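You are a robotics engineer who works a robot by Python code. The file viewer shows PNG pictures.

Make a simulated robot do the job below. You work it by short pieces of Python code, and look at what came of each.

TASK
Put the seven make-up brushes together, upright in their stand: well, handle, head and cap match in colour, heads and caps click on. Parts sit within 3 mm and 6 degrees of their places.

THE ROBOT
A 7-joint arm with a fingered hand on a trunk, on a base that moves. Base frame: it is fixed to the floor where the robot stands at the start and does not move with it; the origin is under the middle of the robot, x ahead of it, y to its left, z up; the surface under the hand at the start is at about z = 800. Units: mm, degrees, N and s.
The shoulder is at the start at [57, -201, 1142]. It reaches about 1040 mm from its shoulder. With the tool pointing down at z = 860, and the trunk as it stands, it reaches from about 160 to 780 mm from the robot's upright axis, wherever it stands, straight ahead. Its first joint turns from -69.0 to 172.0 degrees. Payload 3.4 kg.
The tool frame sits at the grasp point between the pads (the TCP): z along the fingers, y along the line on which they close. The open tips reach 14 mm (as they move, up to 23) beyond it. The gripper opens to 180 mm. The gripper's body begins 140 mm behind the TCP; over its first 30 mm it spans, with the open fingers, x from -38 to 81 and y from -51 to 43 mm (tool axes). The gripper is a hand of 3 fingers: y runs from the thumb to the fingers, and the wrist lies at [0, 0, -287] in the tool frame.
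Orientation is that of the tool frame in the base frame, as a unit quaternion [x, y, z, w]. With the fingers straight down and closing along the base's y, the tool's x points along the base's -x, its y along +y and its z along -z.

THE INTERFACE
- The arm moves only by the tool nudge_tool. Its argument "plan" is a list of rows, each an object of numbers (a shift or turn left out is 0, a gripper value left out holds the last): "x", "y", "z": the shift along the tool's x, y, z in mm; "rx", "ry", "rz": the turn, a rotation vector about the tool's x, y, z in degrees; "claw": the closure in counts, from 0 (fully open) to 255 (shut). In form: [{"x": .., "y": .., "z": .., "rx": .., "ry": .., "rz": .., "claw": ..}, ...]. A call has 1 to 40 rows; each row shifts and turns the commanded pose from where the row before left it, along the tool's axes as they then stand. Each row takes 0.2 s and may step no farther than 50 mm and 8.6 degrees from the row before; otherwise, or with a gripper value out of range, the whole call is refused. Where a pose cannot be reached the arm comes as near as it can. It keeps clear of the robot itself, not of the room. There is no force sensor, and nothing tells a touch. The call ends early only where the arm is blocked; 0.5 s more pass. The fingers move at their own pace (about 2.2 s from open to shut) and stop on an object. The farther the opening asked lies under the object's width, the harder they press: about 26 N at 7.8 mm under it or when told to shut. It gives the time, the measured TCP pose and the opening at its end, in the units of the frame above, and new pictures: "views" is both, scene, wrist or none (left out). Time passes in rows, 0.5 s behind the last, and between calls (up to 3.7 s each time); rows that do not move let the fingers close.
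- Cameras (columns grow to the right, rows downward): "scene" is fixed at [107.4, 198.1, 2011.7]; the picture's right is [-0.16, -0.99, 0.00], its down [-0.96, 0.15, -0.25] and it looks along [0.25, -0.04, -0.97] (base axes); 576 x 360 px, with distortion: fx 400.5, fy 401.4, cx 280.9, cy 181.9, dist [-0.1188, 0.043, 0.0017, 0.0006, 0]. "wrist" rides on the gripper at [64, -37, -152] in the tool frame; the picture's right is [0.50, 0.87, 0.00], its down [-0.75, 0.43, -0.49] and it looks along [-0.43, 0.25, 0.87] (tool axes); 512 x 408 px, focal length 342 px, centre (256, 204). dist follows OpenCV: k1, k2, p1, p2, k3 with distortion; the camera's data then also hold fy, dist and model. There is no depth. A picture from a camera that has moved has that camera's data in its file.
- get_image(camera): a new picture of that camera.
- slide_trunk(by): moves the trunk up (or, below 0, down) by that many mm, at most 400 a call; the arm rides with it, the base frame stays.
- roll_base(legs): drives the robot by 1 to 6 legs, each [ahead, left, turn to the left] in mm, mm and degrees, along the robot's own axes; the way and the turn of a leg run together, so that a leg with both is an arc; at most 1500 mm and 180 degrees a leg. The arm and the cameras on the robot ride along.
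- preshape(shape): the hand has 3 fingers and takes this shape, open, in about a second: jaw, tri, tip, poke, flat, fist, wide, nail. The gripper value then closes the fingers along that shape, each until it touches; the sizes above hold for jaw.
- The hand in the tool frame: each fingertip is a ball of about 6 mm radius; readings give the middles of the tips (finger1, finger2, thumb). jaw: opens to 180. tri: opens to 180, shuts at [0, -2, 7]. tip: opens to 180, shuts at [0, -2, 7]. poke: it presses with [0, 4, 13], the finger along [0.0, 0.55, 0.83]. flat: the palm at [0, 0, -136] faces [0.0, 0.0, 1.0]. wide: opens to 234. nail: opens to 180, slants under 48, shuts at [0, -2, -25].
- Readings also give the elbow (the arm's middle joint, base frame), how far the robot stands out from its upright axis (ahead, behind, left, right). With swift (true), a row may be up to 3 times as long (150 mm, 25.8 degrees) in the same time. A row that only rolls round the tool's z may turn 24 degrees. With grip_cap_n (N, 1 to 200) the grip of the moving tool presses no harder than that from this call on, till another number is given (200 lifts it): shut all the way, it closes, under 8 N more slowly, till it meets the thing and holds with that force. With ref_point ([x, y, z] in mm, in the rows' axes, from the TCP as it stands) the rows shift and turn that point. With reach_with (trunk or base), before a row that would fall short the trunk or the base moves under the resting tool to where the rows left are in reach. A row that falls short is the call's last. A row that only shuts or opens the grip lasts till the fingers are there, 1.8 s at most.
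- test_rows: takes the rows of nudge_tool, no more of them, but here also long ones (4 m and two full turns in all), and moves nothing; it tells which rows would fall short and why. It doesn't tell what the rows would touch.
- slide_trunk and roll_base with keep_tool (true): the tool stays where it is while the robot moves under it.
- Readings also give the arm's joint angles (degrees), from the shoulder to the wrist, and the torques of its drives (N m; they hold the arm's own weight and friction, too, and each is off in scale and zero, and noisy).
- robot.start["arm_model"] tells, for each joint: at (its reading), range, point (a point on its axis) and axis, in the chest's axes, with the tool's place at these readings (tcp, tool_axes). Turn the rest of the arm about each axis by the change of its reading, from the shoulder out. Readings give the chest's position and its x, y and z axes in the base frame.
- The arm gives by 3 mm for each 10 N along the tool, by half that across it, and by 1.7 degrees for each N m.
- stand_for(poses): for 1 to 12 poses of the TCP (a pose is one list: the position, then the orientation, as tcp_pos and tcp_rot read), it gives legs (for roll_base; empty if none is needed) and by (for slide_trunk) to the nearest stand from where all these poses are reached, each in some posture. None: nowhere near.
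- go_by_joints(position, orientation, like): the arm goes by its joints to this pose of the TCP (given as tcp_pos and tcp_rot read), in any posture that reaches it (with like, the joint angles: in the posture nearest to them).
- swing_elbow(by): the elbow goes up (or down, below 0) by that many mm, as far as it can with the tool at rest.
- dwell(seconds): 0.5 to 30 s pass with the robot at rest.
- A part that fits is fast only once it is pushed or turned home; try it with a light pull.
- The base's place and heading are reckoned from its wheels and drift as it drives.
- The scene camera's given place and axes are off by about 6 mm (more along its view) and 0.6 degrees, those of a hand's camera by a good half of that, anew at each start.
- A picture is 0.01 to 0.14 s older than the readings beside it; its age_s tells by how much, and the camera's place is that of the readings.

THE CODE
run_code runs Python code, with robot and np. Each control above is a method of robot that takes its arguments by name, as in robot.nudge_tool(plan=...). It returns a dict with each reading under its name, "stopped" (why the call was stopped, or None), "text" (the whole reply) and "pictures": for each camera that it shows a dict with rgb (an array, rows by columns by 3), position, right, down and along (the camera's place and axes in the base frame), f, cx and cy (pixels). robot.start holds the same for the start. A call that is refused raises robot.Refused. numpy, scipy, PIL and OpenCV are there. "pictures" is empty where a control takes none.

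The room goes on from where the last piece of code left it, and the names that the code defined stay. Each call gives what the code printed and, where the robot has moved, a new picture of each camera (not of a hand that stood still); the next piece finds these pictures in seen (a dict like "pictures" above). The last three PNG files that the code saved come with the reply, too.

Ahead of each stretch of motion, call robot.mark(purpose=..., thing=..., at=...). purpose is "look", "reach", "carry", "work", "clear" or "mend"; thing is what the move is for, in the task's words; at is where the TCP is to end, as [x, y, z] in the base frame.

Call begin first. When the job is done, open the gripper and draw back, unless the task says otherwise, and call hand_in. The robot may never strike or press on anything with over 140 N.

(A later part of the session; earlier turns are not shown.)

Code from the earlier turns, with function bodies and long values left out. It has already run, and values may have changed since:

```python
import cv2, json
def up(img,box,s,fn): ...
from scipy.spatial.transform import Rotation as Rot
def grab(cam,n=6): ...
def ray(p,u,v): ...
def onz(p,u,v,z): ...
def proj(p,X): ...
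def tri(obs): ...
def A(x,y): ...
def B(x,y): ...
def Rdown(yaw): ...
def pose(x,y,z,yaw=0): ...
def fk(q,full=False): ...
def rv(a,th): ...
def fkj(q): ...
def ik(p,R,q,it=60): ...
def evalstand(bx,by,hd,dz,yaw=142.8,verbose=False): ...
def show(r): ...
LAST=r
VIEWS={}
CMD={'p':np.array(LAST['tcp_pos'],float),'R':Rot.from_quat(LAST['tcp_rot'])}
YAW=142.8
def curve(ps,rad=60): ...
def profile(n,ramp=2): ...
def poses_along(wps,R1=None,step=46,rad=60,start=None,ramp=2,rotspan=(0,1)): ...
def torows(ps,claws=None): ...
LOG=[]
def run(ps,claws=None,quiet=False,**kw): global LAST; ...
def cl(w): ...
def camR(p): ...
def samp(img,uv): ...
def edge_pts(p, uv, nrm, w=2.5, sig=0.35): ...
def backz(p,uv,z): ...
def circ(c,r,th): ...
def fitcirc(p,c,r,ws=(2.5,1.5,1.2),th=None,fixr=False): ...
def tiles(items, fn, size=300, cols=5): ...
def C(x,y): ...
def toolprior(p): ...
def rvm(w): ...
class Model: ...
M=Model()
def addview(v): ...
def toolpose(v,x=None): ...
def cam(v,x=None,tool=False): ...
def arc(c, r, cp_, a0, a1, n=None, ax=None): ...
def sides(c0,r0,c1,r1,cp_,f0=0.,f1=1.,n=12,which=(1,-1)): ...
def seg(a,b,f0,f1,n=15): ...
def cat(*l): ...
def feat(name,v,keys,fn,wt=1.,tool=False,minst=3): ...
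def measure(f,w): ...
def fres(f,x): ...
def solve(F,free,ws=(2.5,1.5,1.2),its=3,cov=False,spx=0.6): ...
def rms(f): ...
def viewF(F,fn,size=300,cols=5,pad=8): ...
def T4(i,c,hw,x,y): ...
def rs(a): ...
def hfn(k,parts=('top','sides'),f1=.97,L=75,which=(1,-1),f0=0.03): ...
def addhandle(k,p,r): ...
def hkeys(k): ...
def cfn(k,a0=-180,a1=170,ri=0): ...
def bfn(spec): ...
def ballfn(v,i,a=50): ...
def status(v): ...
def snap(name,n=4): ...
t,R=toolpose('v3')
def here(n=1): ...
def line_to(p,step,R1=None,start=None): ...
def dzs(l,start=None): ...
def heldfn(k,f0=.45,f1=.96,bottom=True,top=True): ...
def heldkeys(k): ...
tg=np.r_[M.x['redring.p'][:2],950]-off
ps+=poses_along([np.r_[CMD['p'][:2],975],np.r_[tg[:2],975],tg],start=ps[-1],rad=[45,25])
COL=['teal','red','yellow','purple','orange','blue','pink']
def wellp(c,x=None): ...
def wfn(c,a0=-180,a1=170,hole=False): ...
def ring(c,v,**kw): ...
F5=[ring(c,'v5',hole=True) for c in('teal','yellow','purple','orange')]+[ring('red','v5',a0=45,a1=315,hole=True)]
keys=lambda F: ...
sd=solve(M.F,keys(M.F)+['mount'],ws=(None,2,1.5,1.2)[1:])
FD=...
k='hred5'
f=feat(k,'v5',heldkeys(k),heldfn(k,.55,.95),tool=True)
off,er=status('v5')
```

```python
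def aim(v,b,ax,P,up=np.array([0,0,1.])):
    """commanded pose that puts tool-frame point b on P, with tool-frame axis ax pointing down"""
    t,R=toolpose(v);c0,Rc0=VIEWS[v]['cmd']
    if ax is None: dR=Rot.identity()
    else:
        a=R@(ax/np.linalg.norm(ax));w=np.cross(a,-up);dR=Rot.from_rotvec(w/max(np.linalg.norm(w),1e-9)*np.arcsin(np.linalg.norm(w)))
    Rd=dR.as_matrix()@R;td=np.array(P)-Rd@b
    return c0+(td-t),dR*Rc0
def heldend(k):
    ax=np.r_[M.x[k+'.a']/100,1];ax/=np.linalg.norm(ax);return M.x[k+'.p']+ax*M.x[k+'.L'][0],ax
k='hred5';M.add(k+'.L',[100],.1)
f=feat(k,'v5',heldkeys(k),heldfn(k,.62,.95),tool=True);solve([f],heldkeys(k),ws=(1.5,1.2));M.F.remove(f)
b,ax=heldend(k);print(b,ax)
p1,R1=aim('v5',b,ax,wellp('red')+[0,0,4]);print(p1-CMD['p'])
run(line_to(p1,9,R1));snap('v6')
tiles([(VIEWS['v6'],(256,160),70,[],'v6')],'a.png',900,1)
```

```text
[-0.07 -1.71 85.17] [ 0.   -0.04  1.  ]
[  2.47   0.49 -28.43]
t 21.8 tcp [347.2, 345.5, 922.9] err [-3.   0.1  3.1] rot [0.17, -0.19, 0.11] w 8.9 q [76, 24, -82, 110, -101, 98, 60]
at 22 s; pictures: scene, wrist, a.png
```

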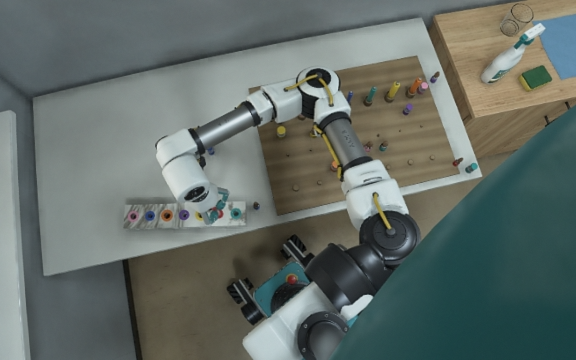

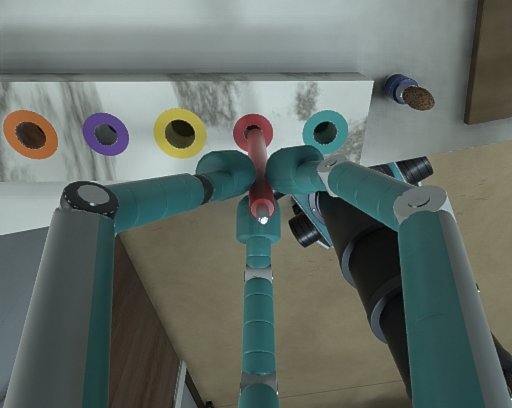

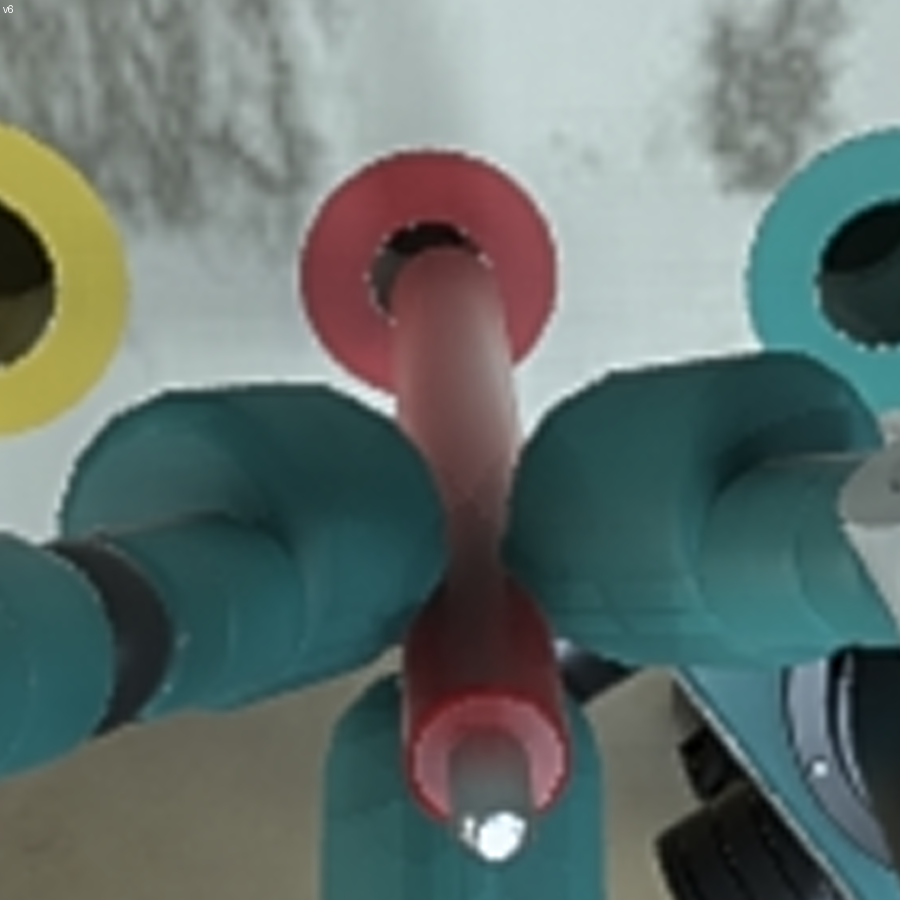

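```python
F6=[ring(c,'v6',hole=True) for c in('yellow','purple','orange')]+[ring('teal','v6',a0=60,a1=300,hole=True),ring('red','v6',a0=60,a1=300)]
solve(F6,['Vv6'],ws=(4,3,2,1.2))
sd=solve(M.F,keys(M.F)+['mount'],ws=(1.5,1.2));print(M.x['mount'],sd['mount'],M.x['stand'],M.x['Vv6'])
status('v5');off,er=status('v6')
k='hred6';M.add(k+'.p',M.x['hred5.p'],[3,3,.4]);M.add(k+'.a',M.x['hred5.a'],4);M.add(k+'.r',[5.68],.06);M.add(k+'.L',[100],.1)
f=feat(k,'v6',heldkeys(k),heldfn(k,.62,.95),tool=True);solve([f],heldkeys(k),ws=(1.5,1.2));M.F.remove(f)
b,ax=heldend(k);t,R=toolpose('v6');print(b,ax,'end-well',t+R@b-wellp('red'),R@ax)
viewF([f]+F6,'a.png',330,3)
for r in LOG: print(r['joint angles'],r['joint torques'],r['chest position'])
```

```text
[-1.26 -3.69 -1.12  0.02  0.21 -0.17] [0.41 0.44 0.84 0.07 0.08 0.11] [340.66 294.59  82.91  52.08 834.85] [-0.6   0.13  0.38  0.01  0.   -0.04]
v5 true [346.09 347.14 952.14] true-cmd [-4.14  1.74 32.37] rot [ 2.07 -1.1   0.04]
v6 true [347.24 346.32 922.5 ] true-cmd [-2.98  0.92  2.72] rot [ 0.14 -0.16  0.03]
[-0.31 -1.01 85.28] [ 0.   -0.04  1.  ] end-well [-1.32 -1.65  2.39] [ 0. -0. -1.]
[73.7, 80.3, -63.7, 106.9, -90.5, 99.3, 73.9] [11.72, 5.13, 9.92, -1.26, 1.19, 0.04, -0.1] [39.8, 146.9, 1272.4]
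[77.1, 63.7, -67.9, 98.4, -95.0, 100.0, 9.3] [17.89, 4.21, 10.79, 0.11, 1.34, 0.1, -0.03] [40.3, 148.5, 1271.5]
[68.2, 62.3, -72.4, 95.2, -100.8, 88.0, 7.8] [17.23, 6.4, 10.22, 0.63, 1.05, -0.05, -0.07] [39.0, 149.2, 1275.3]
[68.2, 62.4, -72.4, 95.2, -100.8, 88.0, 7.8] [17.58, 5.49, 10.36, 1.18, 1.19, 0.03, -0.09] [38.8, 149.2, 1275.3]
[77.7, 24.8, -79.7, 112.6, -99.8, 98.7, 62.3] [20.28, 0.17, 9.44, 0.98, 1.07, 0.04, -0.04] [37.7, 151.7, 1271.7]
[75.6, 24.3, -81.8, 110.0, -101.3, 97.7, 60.4] [19.97, -0.38, 9.69, 0.62, 1.24, 0.14, -0.2] [37.8, 151.5, 1271.7]
at 22 s; pictures: a.png
```

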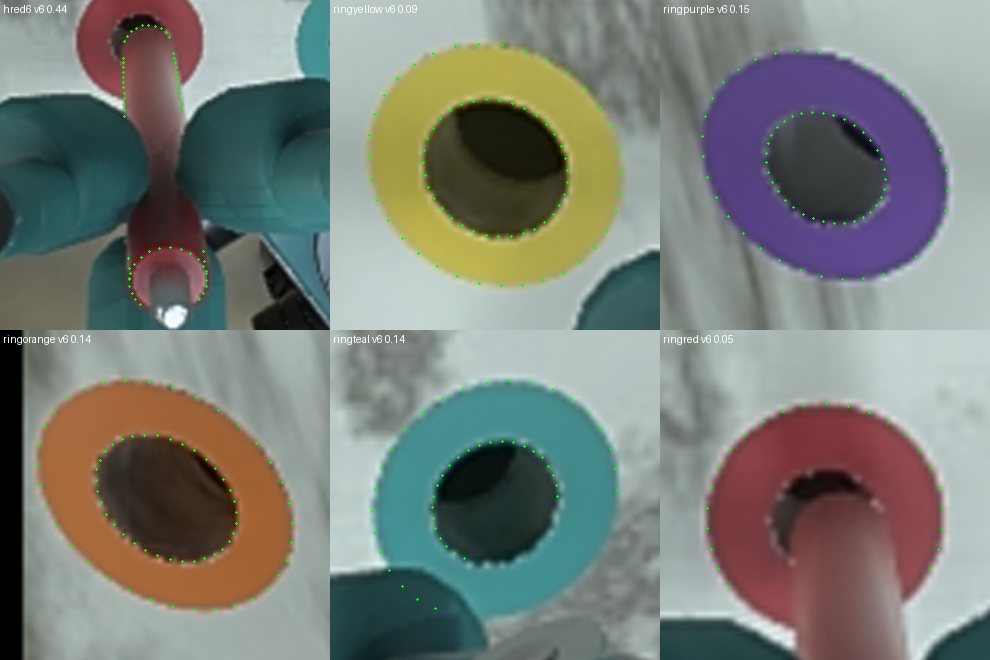

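```python
def status(v):
    t,R=toolpose(v);c,Rc=VIEWS[v]['cmd'];e=(Rot.from_matrix(R)*Rc.inv()).as_rotvec(degrees=True);print(v,'true',t,'true-cmd',t-c,'rot',e);return t-c,e
def fingermask(p):
    a=p['avg'];hsv=cv2.cvtColor(np.clip(a,0,255).astype(np.uint8),cv2.COLOR_RGB2HSV)
    m=((hsv[...,0]>82)&(hsv[...,0]<102)&(hsv[...,1]>70)).astype(np.uint8)
    return m
def locate(v,rings,ws=(4,2.5,1.5,1.2)):
    F=[ring(c,v,**kw) for c,kw in rings.items()];solve(F,['V'+v],ws=ws);return F
def fitheld(k,v,src,f0=.62):
    M.add(k+'.p',M.x[src+'.p'],[3,3,.4]);M.add(k+'.a',M.x[src+'.a'],4);M.add(k+'.r',M.pr[src+'.r'][0],.06);M.add(k+'.L',M.pr[src+'.L'][0],.1)
    f=feat(k,v,heldkeys(k),heldfn(k,f0,.95),tool=True);solve([f],heldkeys(k),ws=(1.5,1.2));M.F.remove(f);return f
p1,R1=aim('v6',b,None,wellp('red')+[0,0,2.0]);print(p1-CMD['p'])
run(line_to(p1,9,R1));snap('v7')
H=dict(hole=True);PART=dict(a0=70,a1=290)
F=locate('v7',dict(yellow=H,purple=H,teal=PART,red=PART));status('v7')
f=fitheld('hred7','v7','hred6');b,ax=heldend('hred7');t,R=toolpose('v7');print(b,'end-well',t+R@b-wellp('red'),R@ax)
tiles([(VIEWS['v7'],(256,140),30,[],'v7')],'a.png',700,1)
```

```text
[ 1.32  1.65 -0.39]
t 22.4 tcp [349.0, 348.1, 922.8] err [-2.5  1.   3.4] rot [0.17, -0.19, 0.11] w 8.9 q [76, 24, -82, 109, -101, 98, 60] 
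v7 true [349.05 348.88 922.5 ] true-cmd [-2.5   1.83  3.12] rot [ 0.1  -0.14  0.05]
[-0.26 -0.74 85.36] end-well [0.33 0.6  2.32] [ 0.   -0.01 -1.  ]
at 22 s; pictures: scene, wrist, a.png
```

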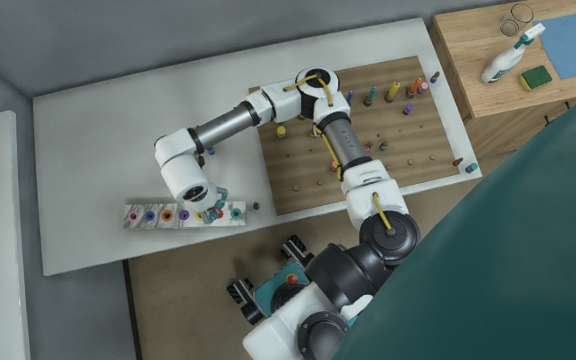

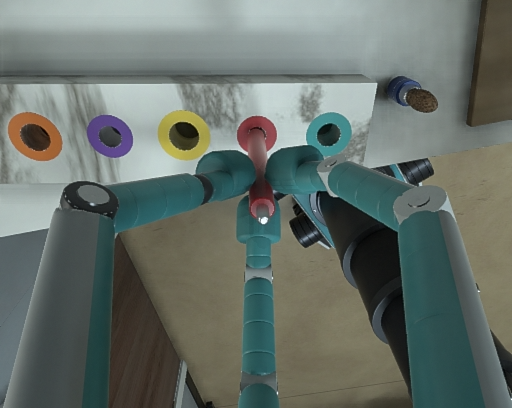

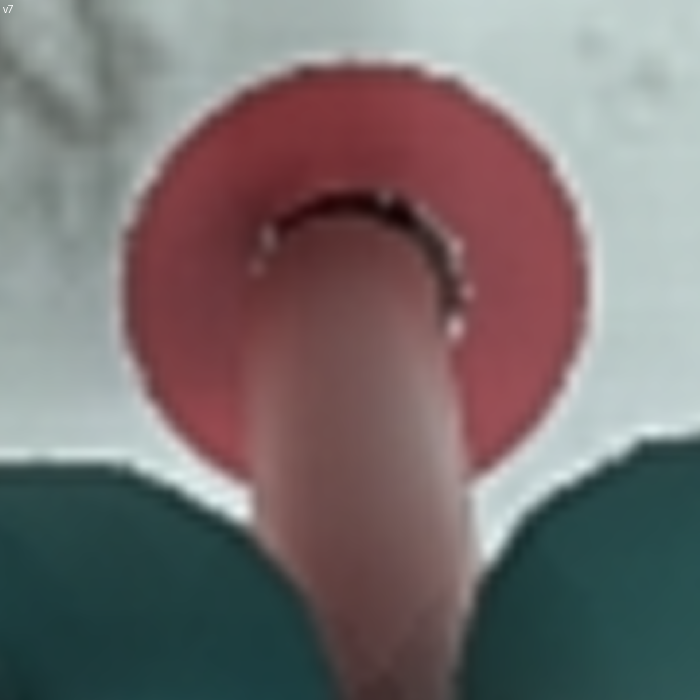

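```python
s=(CMD['p']+[-.2,-.5,-1],CMD['R'])
run([s]+dzs([-2,-3,-4,-6,-6,-4,-1.5],s));snap('v8')
F=locate('v8',dict(yellow=dict(a0=100,a1=260),purple=H,orange=H));status('v8')
f=fitheld('hred8','v8','hred7');t,R=toolpose('v8');print(M.x['hred8.p'],M.x['hred8.a'],'top-well',t+R@M.x['hred8.p']-wellp('red'))
print(LAST['fingertips'],LAST['joint torques'])
tiles([(VIEWS['v8'],(256,160),70,[],'v8')],'a.png',800,1)
```

```text
t 24.5 tcp [348.8, 348.3, 895.3] err [-2.5  1.7  3.4] rot [0.17, -0.19, 0.11] w 8.8 q [74, 24, -84, 109, -104, 96, 59] 
v8 true [348.78 348.67 894.25] true-cmd [-2.57  2.11  2.36] rot [ 0.08 -0.2   0.03]
[ -0.47   2.56 -14.48] [ 0.74 -3.45] top-well [ 0.07  1.12 73.96]
[[10.0, 6.4, 7.3], [-8.8, 5.7, 6.5], [-0.3, -8.0, 5.1]] [19.72, 0.01, 9.74, 1.61, 1.1, 0.03, -0.02]
at 24 s; pictures: scene, wrist, a.png
```

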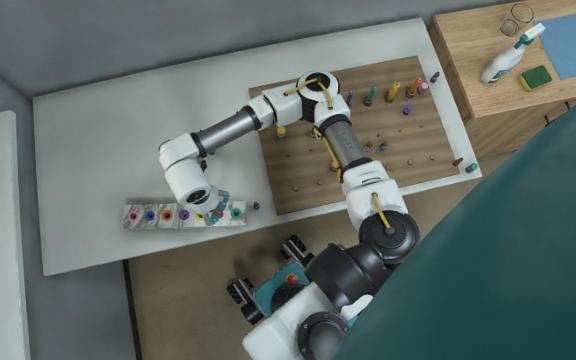

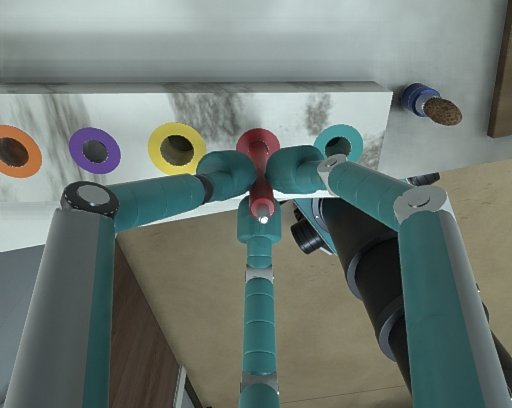

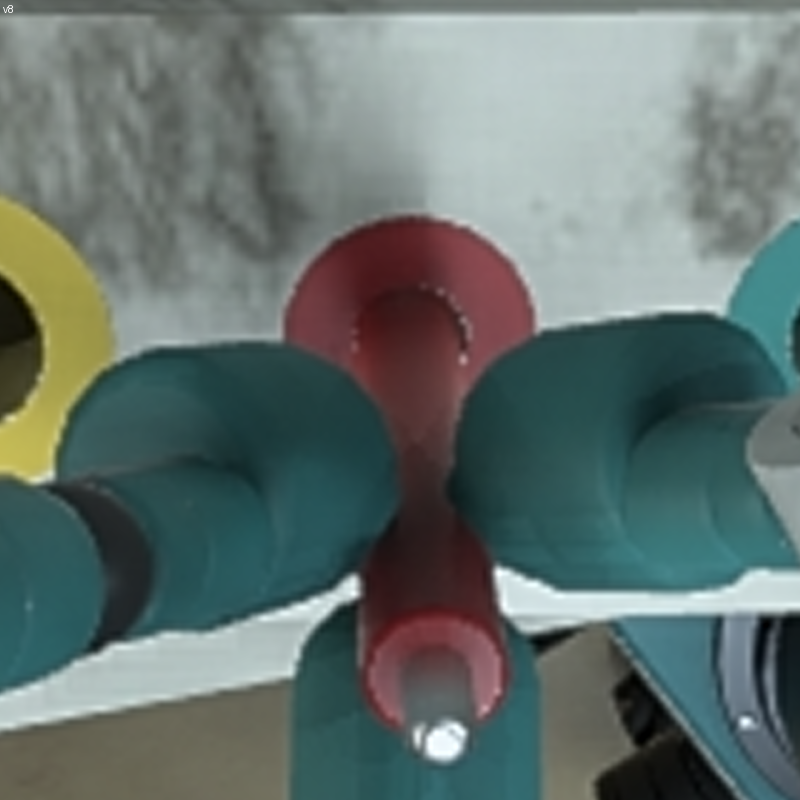

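```python
for f in M.F:
    if f['name']=='ball': f['wt']=.25
def leave_to(P,wopen,wnext,thing,nextthing,rise=(5,9,13,16),zc=965,via=None,yaw=YAW,at=None):
    """let go, draw straight up, then flow on to a hover P (commanded)"""
    robot.mark(purpose='clear',thing=thing,at=(CMD['p']+[0,0,sum(rise)]).round().tolist())
    ps=here()+dzs(rise);n=len(ps)
    P=np.array(P,float);zc=max(zc,ps[-1][0][2]+10)
    wps=[np.r_[CMD['p'][:2],zc]]+([np.array(a,float) for a in via] if via else [])+[np.r_[P[:2],max(zc,P[2]+5)] if not via else np.r_[P[:2],max(via[-1][2],P[2]+5)],P]
    ps2=poses_along(wps,Rdown(yaw),start=ps[-1],rad=[40]+[80]*(len(wps)-3)+[60],rotspan=(.05,.95))
    t=robot.test_rows(plan=torows(ps+ps2))['text']
    if not t.startswith('every row'): print(t);raise RuntimeError('reach')
    robot.mark(purpose='reach',thing=nextthing,at=np.round(P if at is None else at).tolist()) if False else None
    return ps,ps2
OFFB=np.array([-.7,1.8,2.])
ps,ps2=leave_to(np.r_[M.x['Hpink.p'][:2],945]-OFFB,0,0,'red handle','pink handle')
run(ps,{0:cl(36)});snap('v9')
robot.mark(purpose='reach',thing='pink handle',at=[630,43,893])
run(ps2,{2:cl(44)});snap('v10')
tiles([(VIEWS['v9'],(256,160),90,[],'v9'),(VIEWS['v10'],(256,160),90,[],'v10')],'a.png',750,2)
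```

```text
t 27.0 tcp [348.2, 349.2, 937.0] err [-3.1  2.6  2.1] rot [0.17, -0.19, 0.11] w 36.0 q [77, 24, -82, 110, -100, 98, 61] 
t 29.9 tcp [628.2, 42.0, 945.5] err [-2.4  1.1  2.5] rot [0.18, 0.18, 0.0] w 43.3 q [74, 73, -74, 99, -95, 90, 1]
at 30 s; pictures: scene, wrist, a.png
```

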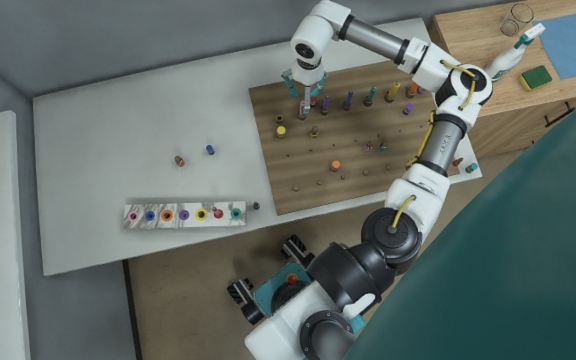

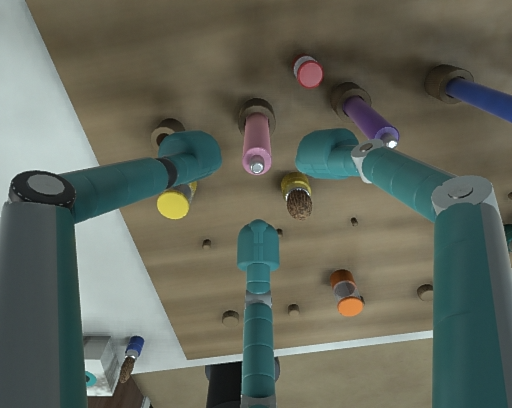

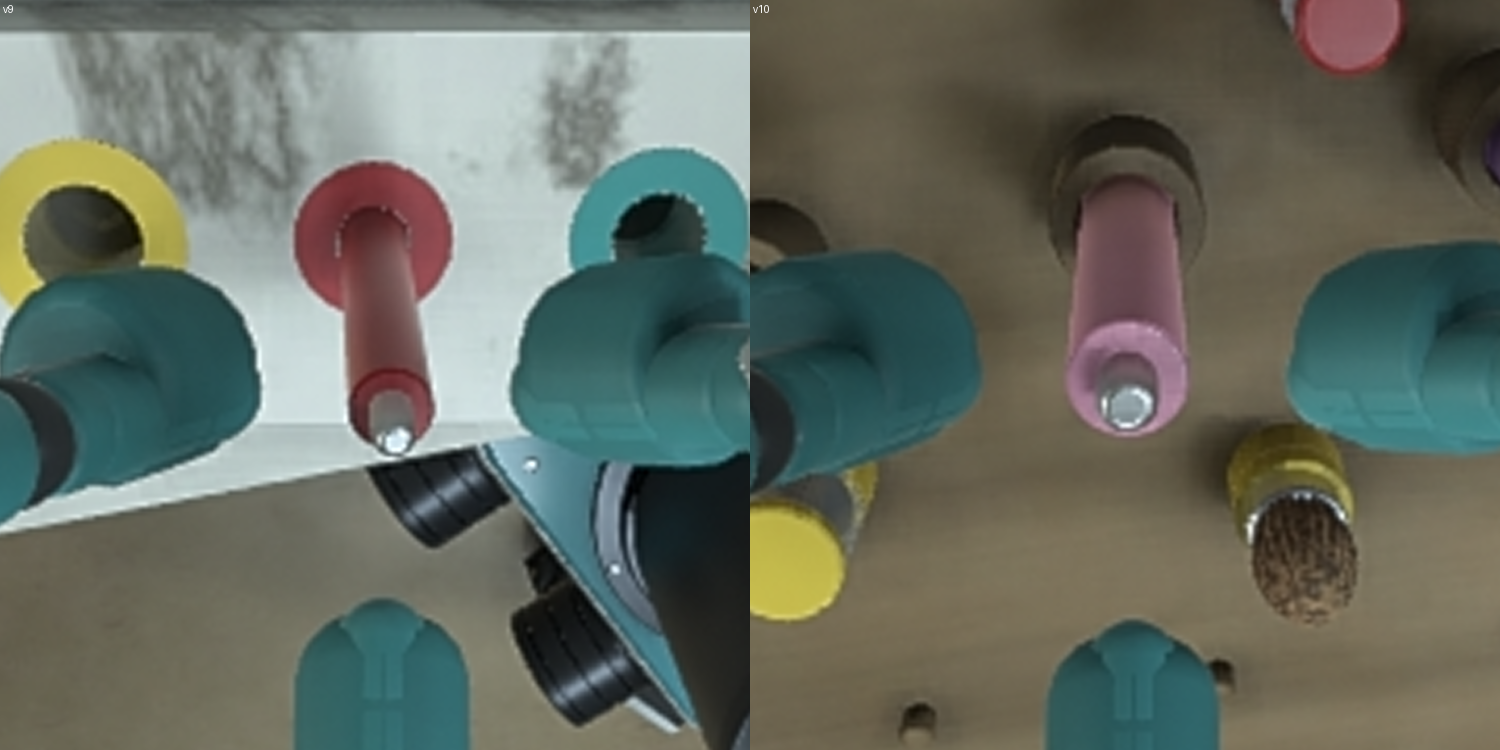

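```python
def geomask(w,m=2):
    a=(w-10)/40;L=lambda p,q:(np.array(p,float)*(1-a)+np.array(q,float)*a)
    im=np.zeros((408,512),np.uint8)
    P=[L([(195,168),(203,154),(232,150),(247,157),(255,170),(255,180),(246,193),(215,204),(118,231),(110,408),(22,408),(55,207),(62,187),(85,180),(108,186),(195,173)],[(152,148),(162,132),(192,126),(208,136),(216,150),(216,160),(206,172),(175,183),(70,222),(86,408),(-8,408),(-2,200),(3,180),(28,169),(56,172),(150,153)]),
       L([(265,173),(270,157),(285,149),(310,144),(322,152),(345,156),(348,166),(410,186),(435,184),(447,198),(453,212),(496,408),(410,408),(398,228),(330,196),(290,194),(275,186)],[(301,158),(305,140),(322,128),(350,124),(364,134),(388,136),(392,147),(462,173),(490,174),(503,190),(515,205),(540,408),(436,408),(440,218),(372,178),(325,175),(310,168)]),
       L([(237,208),(247,196),(258,192),(269,196),(280,208),(280,240),(272,246),(277,408),(240,408),(245,246),(237,240)],[(237,240),(247,229),(258,224),(269,229),(279,240),(279,272),(272,278),(277,408),(240,408),(245,278),(237,272)])]
    for p in P: cv2.fillPoly(im,[p.round().astype(np.int32)],1)
    return cv2.dilate(im,cv2.getStructuringElement(cv2.MORPH_ELLIPSE,(2*m+1,2*m+1)))>0
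_snap=snap
def snap(name,n=4):
    p=_snap(name,n);p['mask']=geomask(p['w']);return p
for v,p in VIEWS.items():
    if p['w']<100: p['mask']=geomask(p['w'])
for f in M.F:
    if f['name']=='ball': f['nomask']=True
v='v10'
F=[feat('Hpink',v,hkeys('Hpink'),hfn('Hpink',('top','sides','near','far'))),feat('Hpurple',v,hkeys('Hpurple'),hfn('Hpurple',('top','sides'))),
   feat('ocap',v,['ocap.p','ocap.r'],cfn('ocap',-95,95)),feat('ycap',v,['ycap.p','ycap.r'],cfn('ycap',-95,95)),feat('Peg2',v,['Peg2.p','Peg2.r'],cfn('Peg2',-175,175)),feat('board',v,['board'],bfn([('left',.1,.97)]))]
solve(F,['V'+v],ws=(4,2.5,1.5))
F9=locate('v9',dict(yellow=H,purple=H,orange=H,teal=PART,red=PART))
addhandle('Hblue',onz(cam('v0'),209.3,182,907),6.6);addhandle('Hteal',onz(cam('v0'),129.5,147.5,907),7.8)
for k in('Hblue','Hteal'):
    M.add(k+'.a',[0,0],.3);M.add(k+'.p',M.x[k+'.p'],[20,20,.5]);g=feat(k,'v0',hkeys(k),hfn(k));solve([g],hkeys(k),ws=(3,2,1.5));F.append(g)
F.append(feat('Hblue',v,hkeys('Hblue'),hfn('Hblue',('sides',))))
sd=solve(M.F,keys(M.F)+['mount'],ws=(2,1.5,1.2));print(M.x['mount'],sd['mount'],M.x['stand'])
for k in('Hpink','Hpurple','Hblue','Hteal'): print(k,[M.x[a] for a in hkeys(k)])
off,er=status(v);t,R=toolpose(v);print(R.T@(M.x['Hpink.p']-t))
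viewF(F,'a.png',300,5)
```

```text
[-1.07 -3.96 -1.4  -0.    0.17 -0.13] [0.46 0.49 0.98 0.07 0.06 0.09] [341.2  294.55  82.85  52.08 835.15]
Hpink [array([630.09,  42.56, 906.96]), array([-0.62,  0.  ]), array([8.62, 8.94])]
Hpurple [array([635.36, -32.02, 906.51]), array([-0.03,  0.52]), array([7.34, 7.38])]
Hblue [array([ 640.77, -106.67,  907.08]), array([-0.01,  0.04]), array([6.4 , 6.73])]
Hteal [array([ 645.9 , -181.57,  907.  ]), array([-0.  , -0.01]), array([7.88, 8.09])]
v10 true [629.71  42.25 944.82] true-cmd [-0.93  1.31  1.82] rot [ 0.18  0.21 -0.  ]
[ 0.3  -0.47 37.86]
at 30 s; pictures: a.png
```

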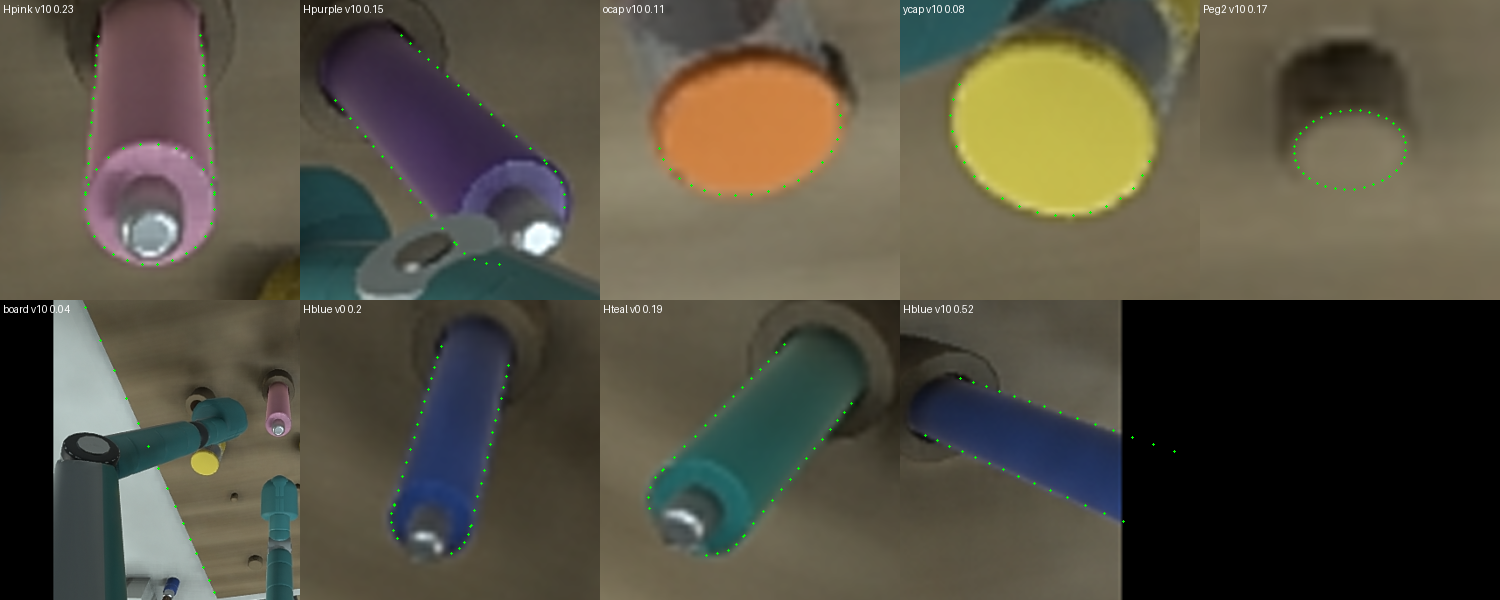

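```python
def descend(p1,R1=None,vmax=13):
    """straight down to p1, the sideways part done in the first rows"""
    p0,R0=CMD['p'],CMD['R'];R1=R0 if R1 is None else R1;D=abs(p0[2]-p1[2]);n=1
    while np.diff(np.r_[0,profile(n,1)]).max()*D>vmax: n+=1
    f=profile(n,1);g=np.minimum(1,(np.arange(n)+1)/min(2,n));w=(R0.inv()*R1).as_rotvec()
    return [(np.r_[p0[:2]+(p1[:2]-p0[:2])*b,p0[2]+(p1[2]-p0[2])*a],R0*Rot.from_rotvec(w*b)) for a,b in zip(f,g)]
def grasp_handle(c,v):
    p1,R1=aim(v,np.array([0,.8,-14.]),None,M.x['H'+c+'.p'])
    ps=descend(p1);ps+=[ps[-1]]*2
    run(ps);run(here(),{0:255},grip_cap_n=15);snap('g'+c)
def carry_handle(c,via=None,off=(-2.3,1.7,3.),zc=975):
    tg=wellp(c)+[0,0,86+20]-np.array(off)
    ps=dzs([4,7,9,11]);ps+=poses_along([np.r_[CMD['p'][:2],zc]]+(via or [])+[np.r_[tg[:2],zc],tg],Rdown(YAW),start=ps[-1],rad=[45]+[90]*len(via or [])+[35])
    t=robot.test_rows(plan=torows(ps))['text']
    if not t.startswith('every row'): print(t);raise RuntimeError('reach')
    robot.mark(purpose='carry',thing=c+' handle',at=(wellp(c)+[0,0,60]).round().tolist())
    run(ps);snap('c'+c)
grasp_handle('pink','v10')
print(LAST['fingertips'])
tiles([(VIEWS['gpink'],(256,170),70,[],'gpink')],'a.png',700,1)
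if 12<LAST['gripper_width']<20:
    carry_handle('pink');tiles([(VIEWS['gpink'],(256,170),70,[],'gpink'),(VIEWS['cpink'],(256,170),70,[],'cpink')],'a.png',750,2)
```

```text
t 31.3 tcp [629.9, 43.4, 893.9] err [-1.6  1.5  2.8] rot [0.04, 0.11, 0.0] w 43.3 q [70, 72, -76, 97, -98, 84, 1] 
t 33.3 tcp [630.3, 43.5, 893.5] err [-1.2  1.6  2.4] rot [0.04, 0.11, 0.0] w 15.7 q [70, 72, -76, 97, -98, 84, 1] 
[[9.1, 6.2, 6.7], [-9.2, 6.2, 7.5], [-0.1, -15.4, 6.3]]
t 38.5 tcp [381.3, 603.9, 941.0] err [-1.1  1.   2.8] rot [0.04, 0.11, 0.0] w 16.0 q [82, -9, -81, 55, -104, 93, 40]
at 38 s; pictures: scene, wrist, a.png
```

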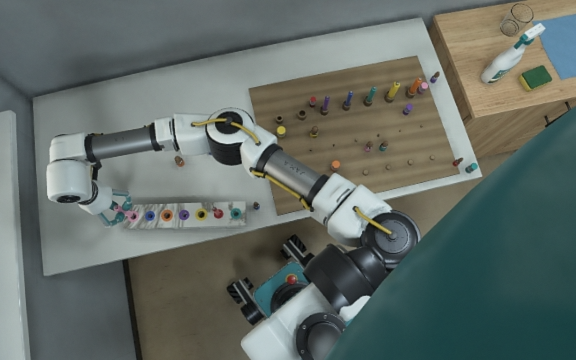

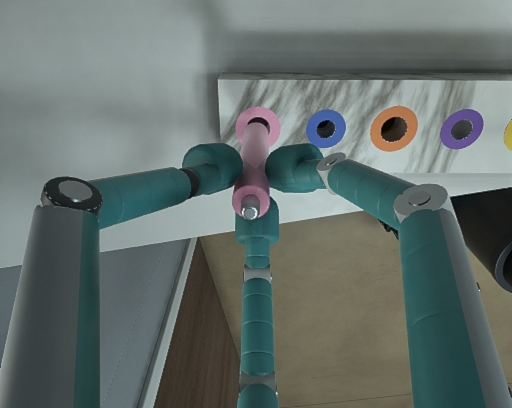

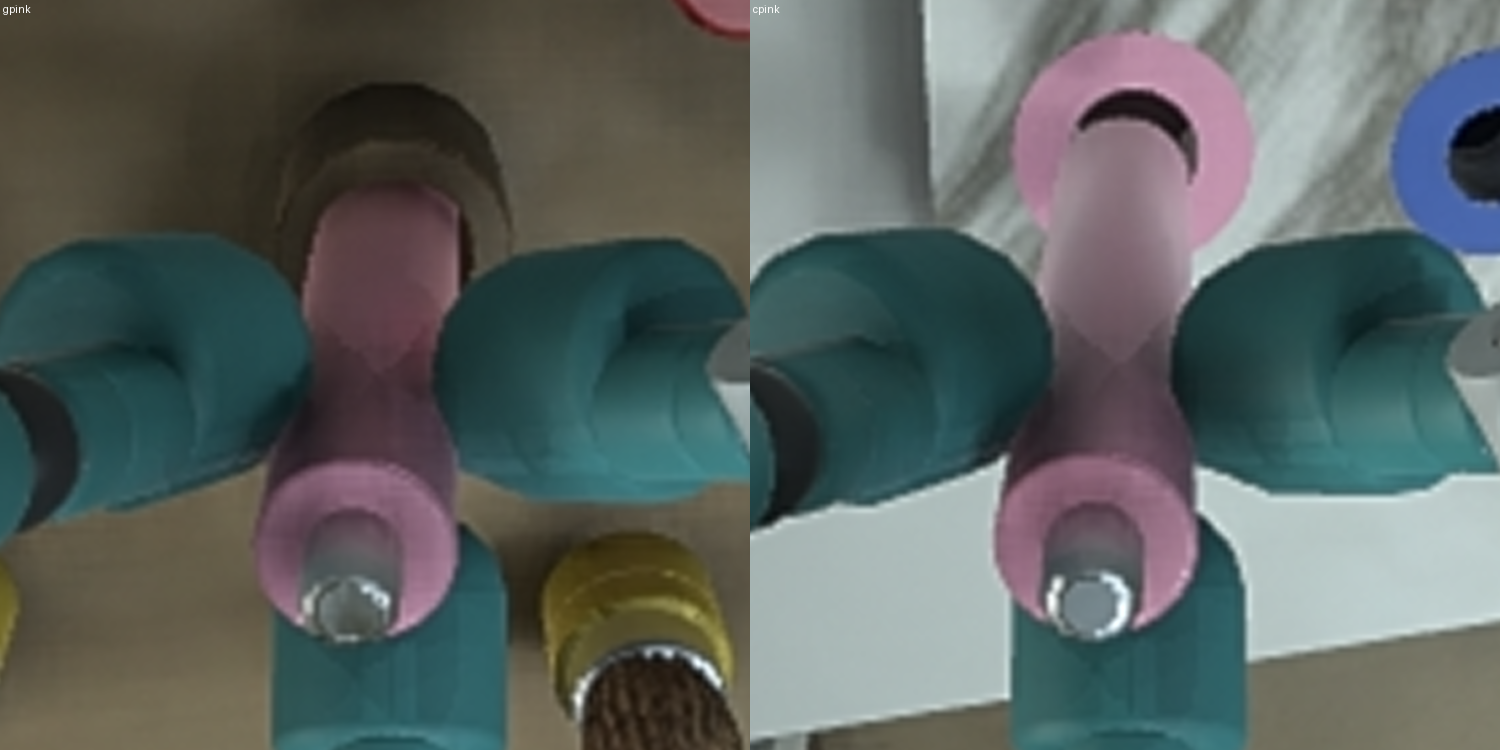

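```python
def fitheld0(k,v,r,top_uv,ztop=-14.,L=100.):
    c=cam(v,tool=True);p=onz(c,*top_uv,ztop)
    M.add(k+'.p',p,[3,3,.4]);M.add(k+'.a',-p[:2]*.8,4);M.add(k+'.r',[r],.1);M.add(k+'.L',[L],.1)
    f=feat(k,v,heldkeys(k),heldfn(k,.5,.95),tool=True);f['nomask']=True;solve([f],heldkeys(k),ws=(3,2,1.5,1.2));M.F.remove(f);return f
def report(k,v,c):
    b,ax=heldend(k);t,R=toolpose(v);print('top',M.x[k+'.p'],'r',M.x[k+'.r'],'end',b,'end-well',t+R@b-wellp(c),'tilt%',100*(R@ax)[:2]);return b,ax
v='cpink'
F=[ring(c,v,**kw) for c,kw in dict(blue=H,orange=H,purple=H,pink=PART).items()];solve(F,['V'+v,'Wblue','Wpink'],ws=(4,2.5,1.5))
sd=solve(M.F,keys(M.F)+['mount'],ws=(1.5,1.2));print(M.x['mount'],sd['mount'],M.x['stand'],M.x['Wpink'],M.x['Wblue']);status(v)
f=fitheld0('hp1',v,8.75,(250.5,201.5));b,ax=report('hp1',v,'pink')
viewF([f]+F,'a.png',400,3)
```

```text
[-1.07 -3.96 -1.27 -0.    0.18 -0.15] [0.45 0.48 0.96 0.07 0.06 0.08] [341.14 294.46  82.86  52.04 835.21] [17.24  9.5 ] [15.15  6.95]
cpink true [380.62 604.77 940.52] true-cmd [-1.8   1.88  2.37] rot [0.09 0.09 0.05]
top [ -0.09  -3.65 -14.02] r [8.76] end [ 0.94 -1.56 85.96] end-well [ 2.24  1.28 19.36] tilt% [-0.61 -2.13]
at 38 s; pictures: a.png
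```

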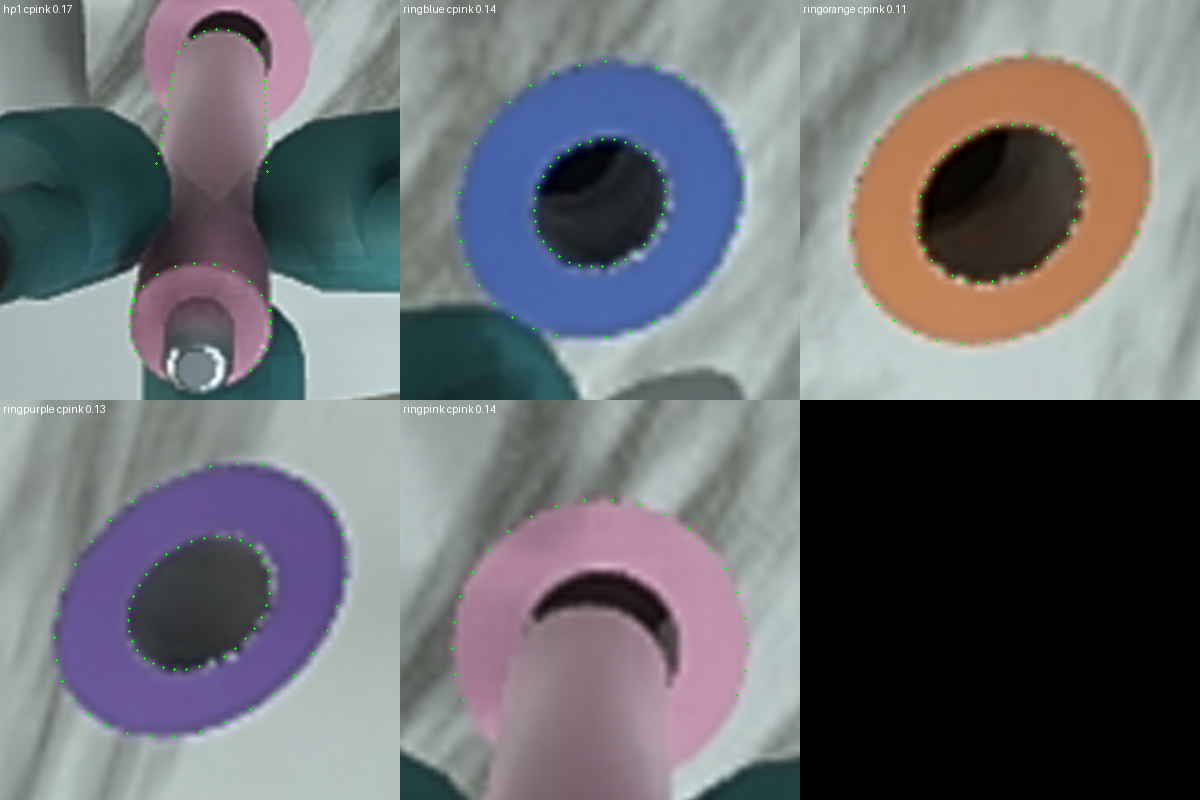

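```python
PLACED={'red'}
def locate_stand(v,c0,skip=()):
    F=[];cm=cam(v)
    for c in COL:
        uv=proj(cm,wellp(c))[0]
        if not(5<uv[0]<507 and 5<uv[1]<400) or c in skip: continue
        F.append(ring(c,v,**(PART if(c==c0 or c in PLACED) else H)))
    solve(F,['V'+v],ws=(4,2.5,1.5,1.2));return F
def refit(k,v,src):
    M.add(k+'.p',M.x[src+'.p'],[3,3,.4]);M.add(k+'.a',M.x[src+'.a'],4);M.add(k+'.r',M.x[src+'.r'],.06);M.add(k+'.L',M.pr[src+'.L'][0],.1)
    f=feat(k,v,heldkeys(k),heldfn(k,.55,.95),tool=True);f['nomask']=True;solve([f],heldkeys(k),ws=(2,1.5,1.2));M.F.remove(f);return f
def insert_handle(c,k,v,tol=1.1):
    b,ax=heldend(k);p1,R1=aim(v,b,ax,wellp(c)+[0,0,2.5]);run(descend(p1,R1,vmax=8));FF=[]
    for i in range(3):
        v=f'i{c}{i}';snap(v);F=locate_stand(v,c);k2='h'+v;f=refit(k2,v,k);FF.append(f);k=k2;b,ax=report(k,v,c)
        t,R=toolpose(v);e=t+R@b-wellp(c)
        if np.hypot(*e[:2])<tol: break
        run([(CMD['p']+np.r_[-.8*e[:2],2.-e[2]],CMD['R'])])
    else: raise RuntimeError('not aligned')
    s=(CMD['p']+np.r_[-.8*e[:2],-.5],CMD['R']);D=e[2]+25.2
    w=np.array([2,3,4,6,6,4,2.]);run([s]+dzs(-w/w.sum()*D,s));v='e'+c;snap(v);locate_stand(v,c)
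    f=refit('h'+v,v,k);t,R=toolpose(v);print('top in hand',M.x['h'+v+'.p'],'top-well',t+R@M.x['h'+v+'.p']-wellp(c))
    tiles([(VIEWS[a],(256,165),65,[],a) for a in(FF[-1]['v'],v)],'a.png',600,2)
insert_handle('pink','hp1','cpink')
```

```text
t 39.6 tcp [376.4, 601.2, 924.7] err [-3.3  1.4  3.5] rot [-0.14, -0.02, 0.11] w 16.0 q [80, -8, -82, 58, -105, 91, 41] 
top [ -0.07  -3.71 -14.04] r [8.77] end [ 2.36 -2.01 85.92] end-well [ 1.3  -0.17  2.83] tilt% [ 1.61 -0.87]
t 40.2 tcp [376.3, 600.0, 923.2] err [-2.3  0.1  2.8] rot [-0.06, -0.16, 0.11] w 15.9 q [80, -8, -82, 58, -105, 91, 41] 
top [  0.1   -4.01 -14.01] r [8.75] end [ 2.64 -2.42 85.94] end-well [ 0.93 -0.53  1.88] tilt% [ 1.96 -0.79]
t 42.6 tcp [375.8, 602.4, 895.6] err [-2.1  2.1  2.8] rot [-0.06, -0.16, 0.11] w 16.6 q [78, -9, -83, 57, -106, 89, 41] 
top in hand [ -0.57  -3.99 -14.04] top-well [-2.8   1.81 74.97]
at 43 s; pictures: scene, wrist, a.png
```

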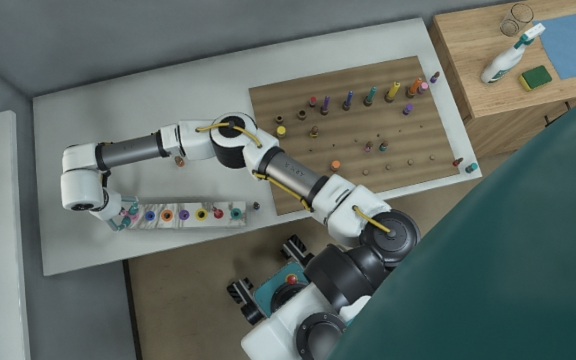

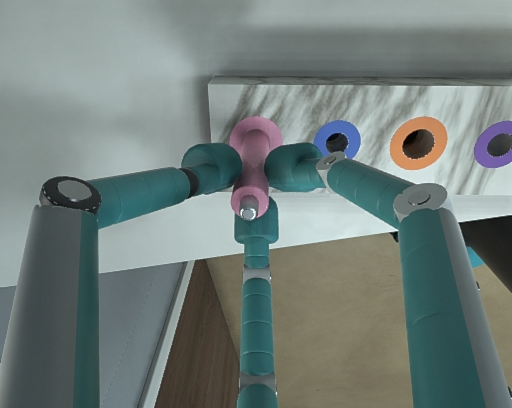

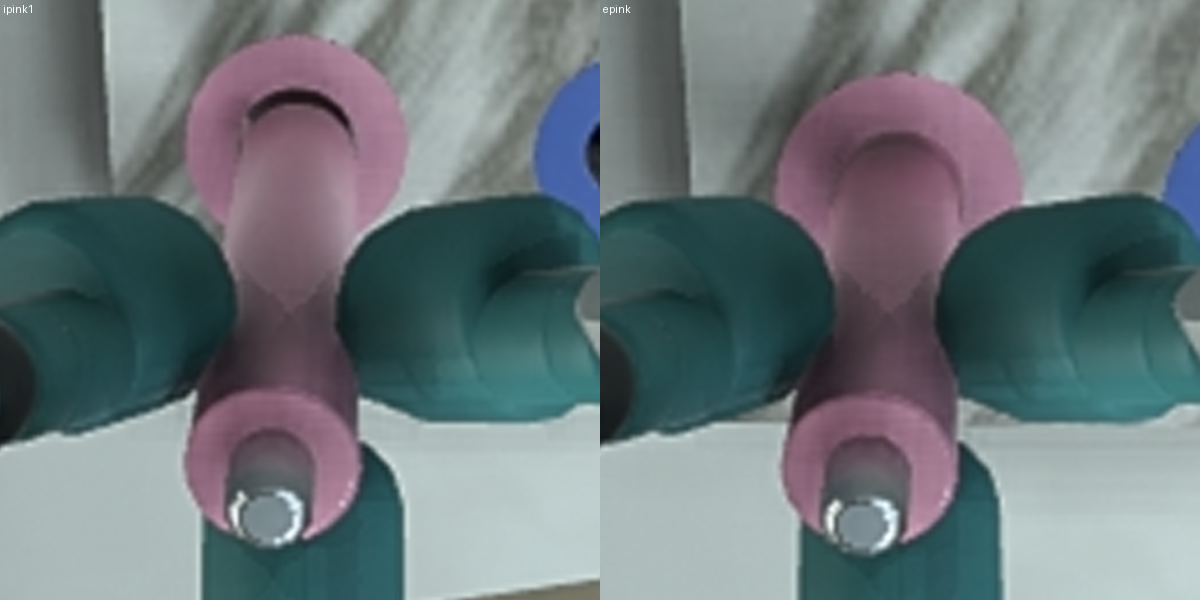

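```python
def insert_handle(c,k,v,tol=1.3):
    b,ax=heldend(k);p1,R1=aim(v,b,ax,wellp(c)+[0,0,2.5]);run(descend(p1,R1,vmax=8));FF=[]
    for i in range(3):
        v=f'i{c}{i}';snap(v);F=locate_stand(v,c);t,R=toolpose(v);e=t+R@b-wellp(c);print('end-well',e);FF.append(v)
        if np.hypot(*e[:2])<tol: break
        run([(CMD['p']+np.r_[-.8*e[:2],2.3-e[2]],CMD['R'])])
    else: raise RuntimeError('not aligned')
    s=(CMD['p']+np.r_[-.8*e[:2],-.5],CMD['R']);D=e[2]+25.2
    w=np.array([2,3,4,6,6,4,2.]);run([s]+dzs(-w/w.sum()*D,s));v='e'+c;snap(v);locate_stand(v,c)
    f=refit('h'+v,v,k);t,R=toolpose(v);print('top in hand',M.x['h'+v+'.p'],'top-well',t+R@M.x['h'+v+'.p']-wellp(c))
    tiles([(VIEWS[a],(256,165),65,[],a) for a in(FF[-1],v)],'a.png',500,2)
RH=dict(red=5.7,pink=8.75,purple=7.35,blue=6.6,teal=8.0,yellow=10.15,orange=9.45)
def next_handle(done,c):
    PLACED.add(done)
    ps,ps2=leave_to(np.r_[M.x['H'+c+'.p'][:2],945]-[-1,1.4,2],0,0,done+' handle',c+' handle')
    run(ps,{0:cl(2*RH[done]+20)});snap('r'+done)
    robot.mark(purpose='reach',thing=c+' handle',at=np.r_[M.x['H'+c+'.p'][:2],893].round().tolist())
    run(ps2,{2:cl(2*RH[c]+26)});v='a'+c;snap(v);return v
def see_handle(c,v,others=()):
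    k='H'+c;M.add(k+'.a',[0,0],.3)
    F=[feat(k,v,hkeys(k),hfn(k,('top','sides','near','far')))]
    if len([f for f in M.F if f['name']==k])>1: solve(F,['V'+v],ws=(4,2.5,1.5))
    else: solve(F,hkeys(k),ws=(5,3,1.5))
    solve([f for f in M.F if f['name']==k],hkeys(k)+['V'+v],ws=(2,1.5,1.2))
    status(v);t,R=toolpose(v);print(k,M.x[k+'.p'],M.x[k+'.r'],'in tool',R.T@(M.x[k+'.p']-t));return F
v=next_handle('pink','purple');F=see_handle('purple',v)
tiles([(VIEWS['rpink'],(256,160),70,[],'rpink')],'a.png',500,1);viewF(F,'b.png',400,2)
```

```text
t 45.0 tcp [374.2, 604.1, 941.1] err [-3.7  3.8  5.3] rot [-0.03, -0.06, 0.11] w 38.6 q [82, -9, -82, 58, -104, 92, 42] 
t 49.7 tcp [633.3, -31.4, 943.7] err [-3.   1.9  0.7] rot [-0.04, -0.11, 0.0] w 42.3 q [71, 82, -73, 99, -94, 87, -7] 
apurple true [633.84 -31.42 943.35] true-cmd [-2.5   1.92  0.35] rot [-0.01 -0.03  0.01]
Hpurple [635.33 -31.99 906.5 ] [7.29 7.34] in tool [ 1.51 -0.45 36.85]
at 50 s; pictures: scene, wrist, a.png, b.png
```

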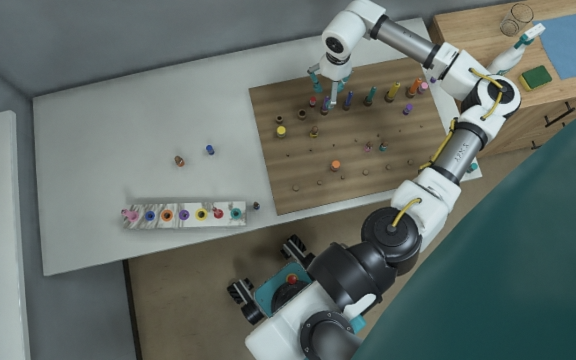

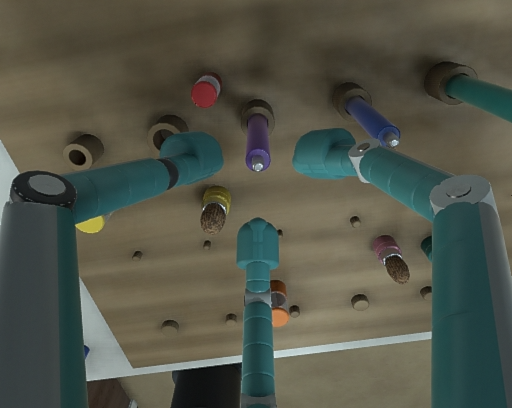

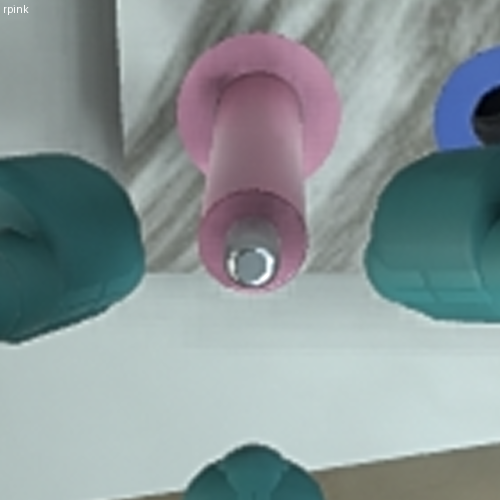

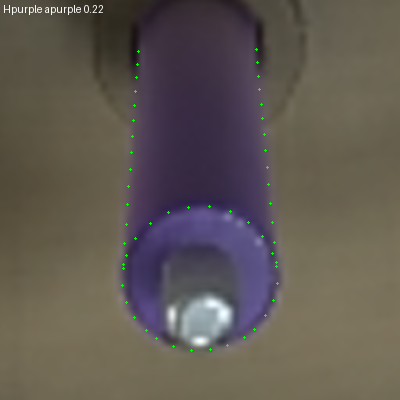

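```python
def grasp_handle(c,v,under=6.):
    p1,R1=aim(v,np.array([0,0,-14.]),None,M.x['H'+c+'.p'])
    ps=descend(p1);ps+=[ps[-1]]*2
    run(ps,{len(ps)-3:cl(2*RH[c]+12)},grip_cap_n=200);run(here(),{0:cl(2*RH[c]-under)});snap('g'+c);print(LAST['fingertips'])
    assert 2*RH[c]-5<LAST['gripper_width']<2*RH[c]+2
def find_top(v,r,ztop=-14.):
    # coarse search for the held handle's top face
    c=cam(v,tool=True);best=None
    gx=np.stack([cv2.Sobel(c['avg'][...,i],cv2.CV_32F,1,0) for i in range(3)],-1);gy=np.stack([cv2.Sobel(c['avg'][...,i],cv2.CV_32F,0,1) for i in range(3)],-1)
    for x in np.arange(-5,5.1,.4):
        for y in np.arange(-5,5.1,.4):
            X,T=cat(arc([x,y,ztop],r,c['position'],45,315,24),sides([x,y,ztop],r,[x*.9,y*.9,ztop+8],r,c['position'],0,1,4));uv=proj(c,X);tg=proj(c,X+.05*T)-uv;tg/=np.linalg.norm(tg,axis=1)[:,None]
            i=uv.round().astype(int);g=gx[i[:,1],i[:,0]]*tg[:,1:2]-gy[i[:,1],i[:,0]]*tg[:,:1];s=np.sqrt(np.linalg.norm(g,axis=1)).sum()
            if best is None or s>best[0]: best=(s,x,y)
    return proj(c,[best[1],best[2],ztop])[0]
def see_held(c):
    v='c'+c;F=locate_stand(v,c);status(v)
    f=fitheld0('h'+v,v,RH[c],find_top(v,RH[c]));report('h'+v,v,c);viewF([f]+F[:5],'a.png',400,3)
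grasp_handle('purple','apurple');carry_handle('purple');see_held('purple')
```

```text
t 51.7 tcp [637.9, -30.3, 895.5] err [0.1 3.6 3.4] rot [-0.04, -0.11, 0.0] w 24.5 q [67, 81, -75, 97, -95, 81, -8] 
t 53.0 tcp [637.8, -30.4, 895.5] err [-0.   3.5  3.4] rot [-0.04, -0.11, 0.0] w 11.4 q [67, 81, -75, 97, -95, 81, -8] 
[[10.0, 5.9, 6.2], [-10.3, 6.3, 6.5], [0.1, -10.7, 6.0]]
t 58.3 tcp [360.3, 451.1, 941.2] err [-2.5  3.4  3. ] rot [0.36, -0.0, -0.1] w 11.5 q [79, 12, -81, 93, -102, 96, 56] 
cpurple true [361.29 451.52 941.13] true-cmd [-1.55  3.84  2.92] rot [ 0.43 -0.01  0.02]
top [  2.6   -0.25 -13.95] r [7.29] end [-0.56  0.58 85.99] end-well [-0.03  2.66 19.93] tilt% [-3.01  2.01]
at 58 s; pictures: scene, wrist, a.png
```

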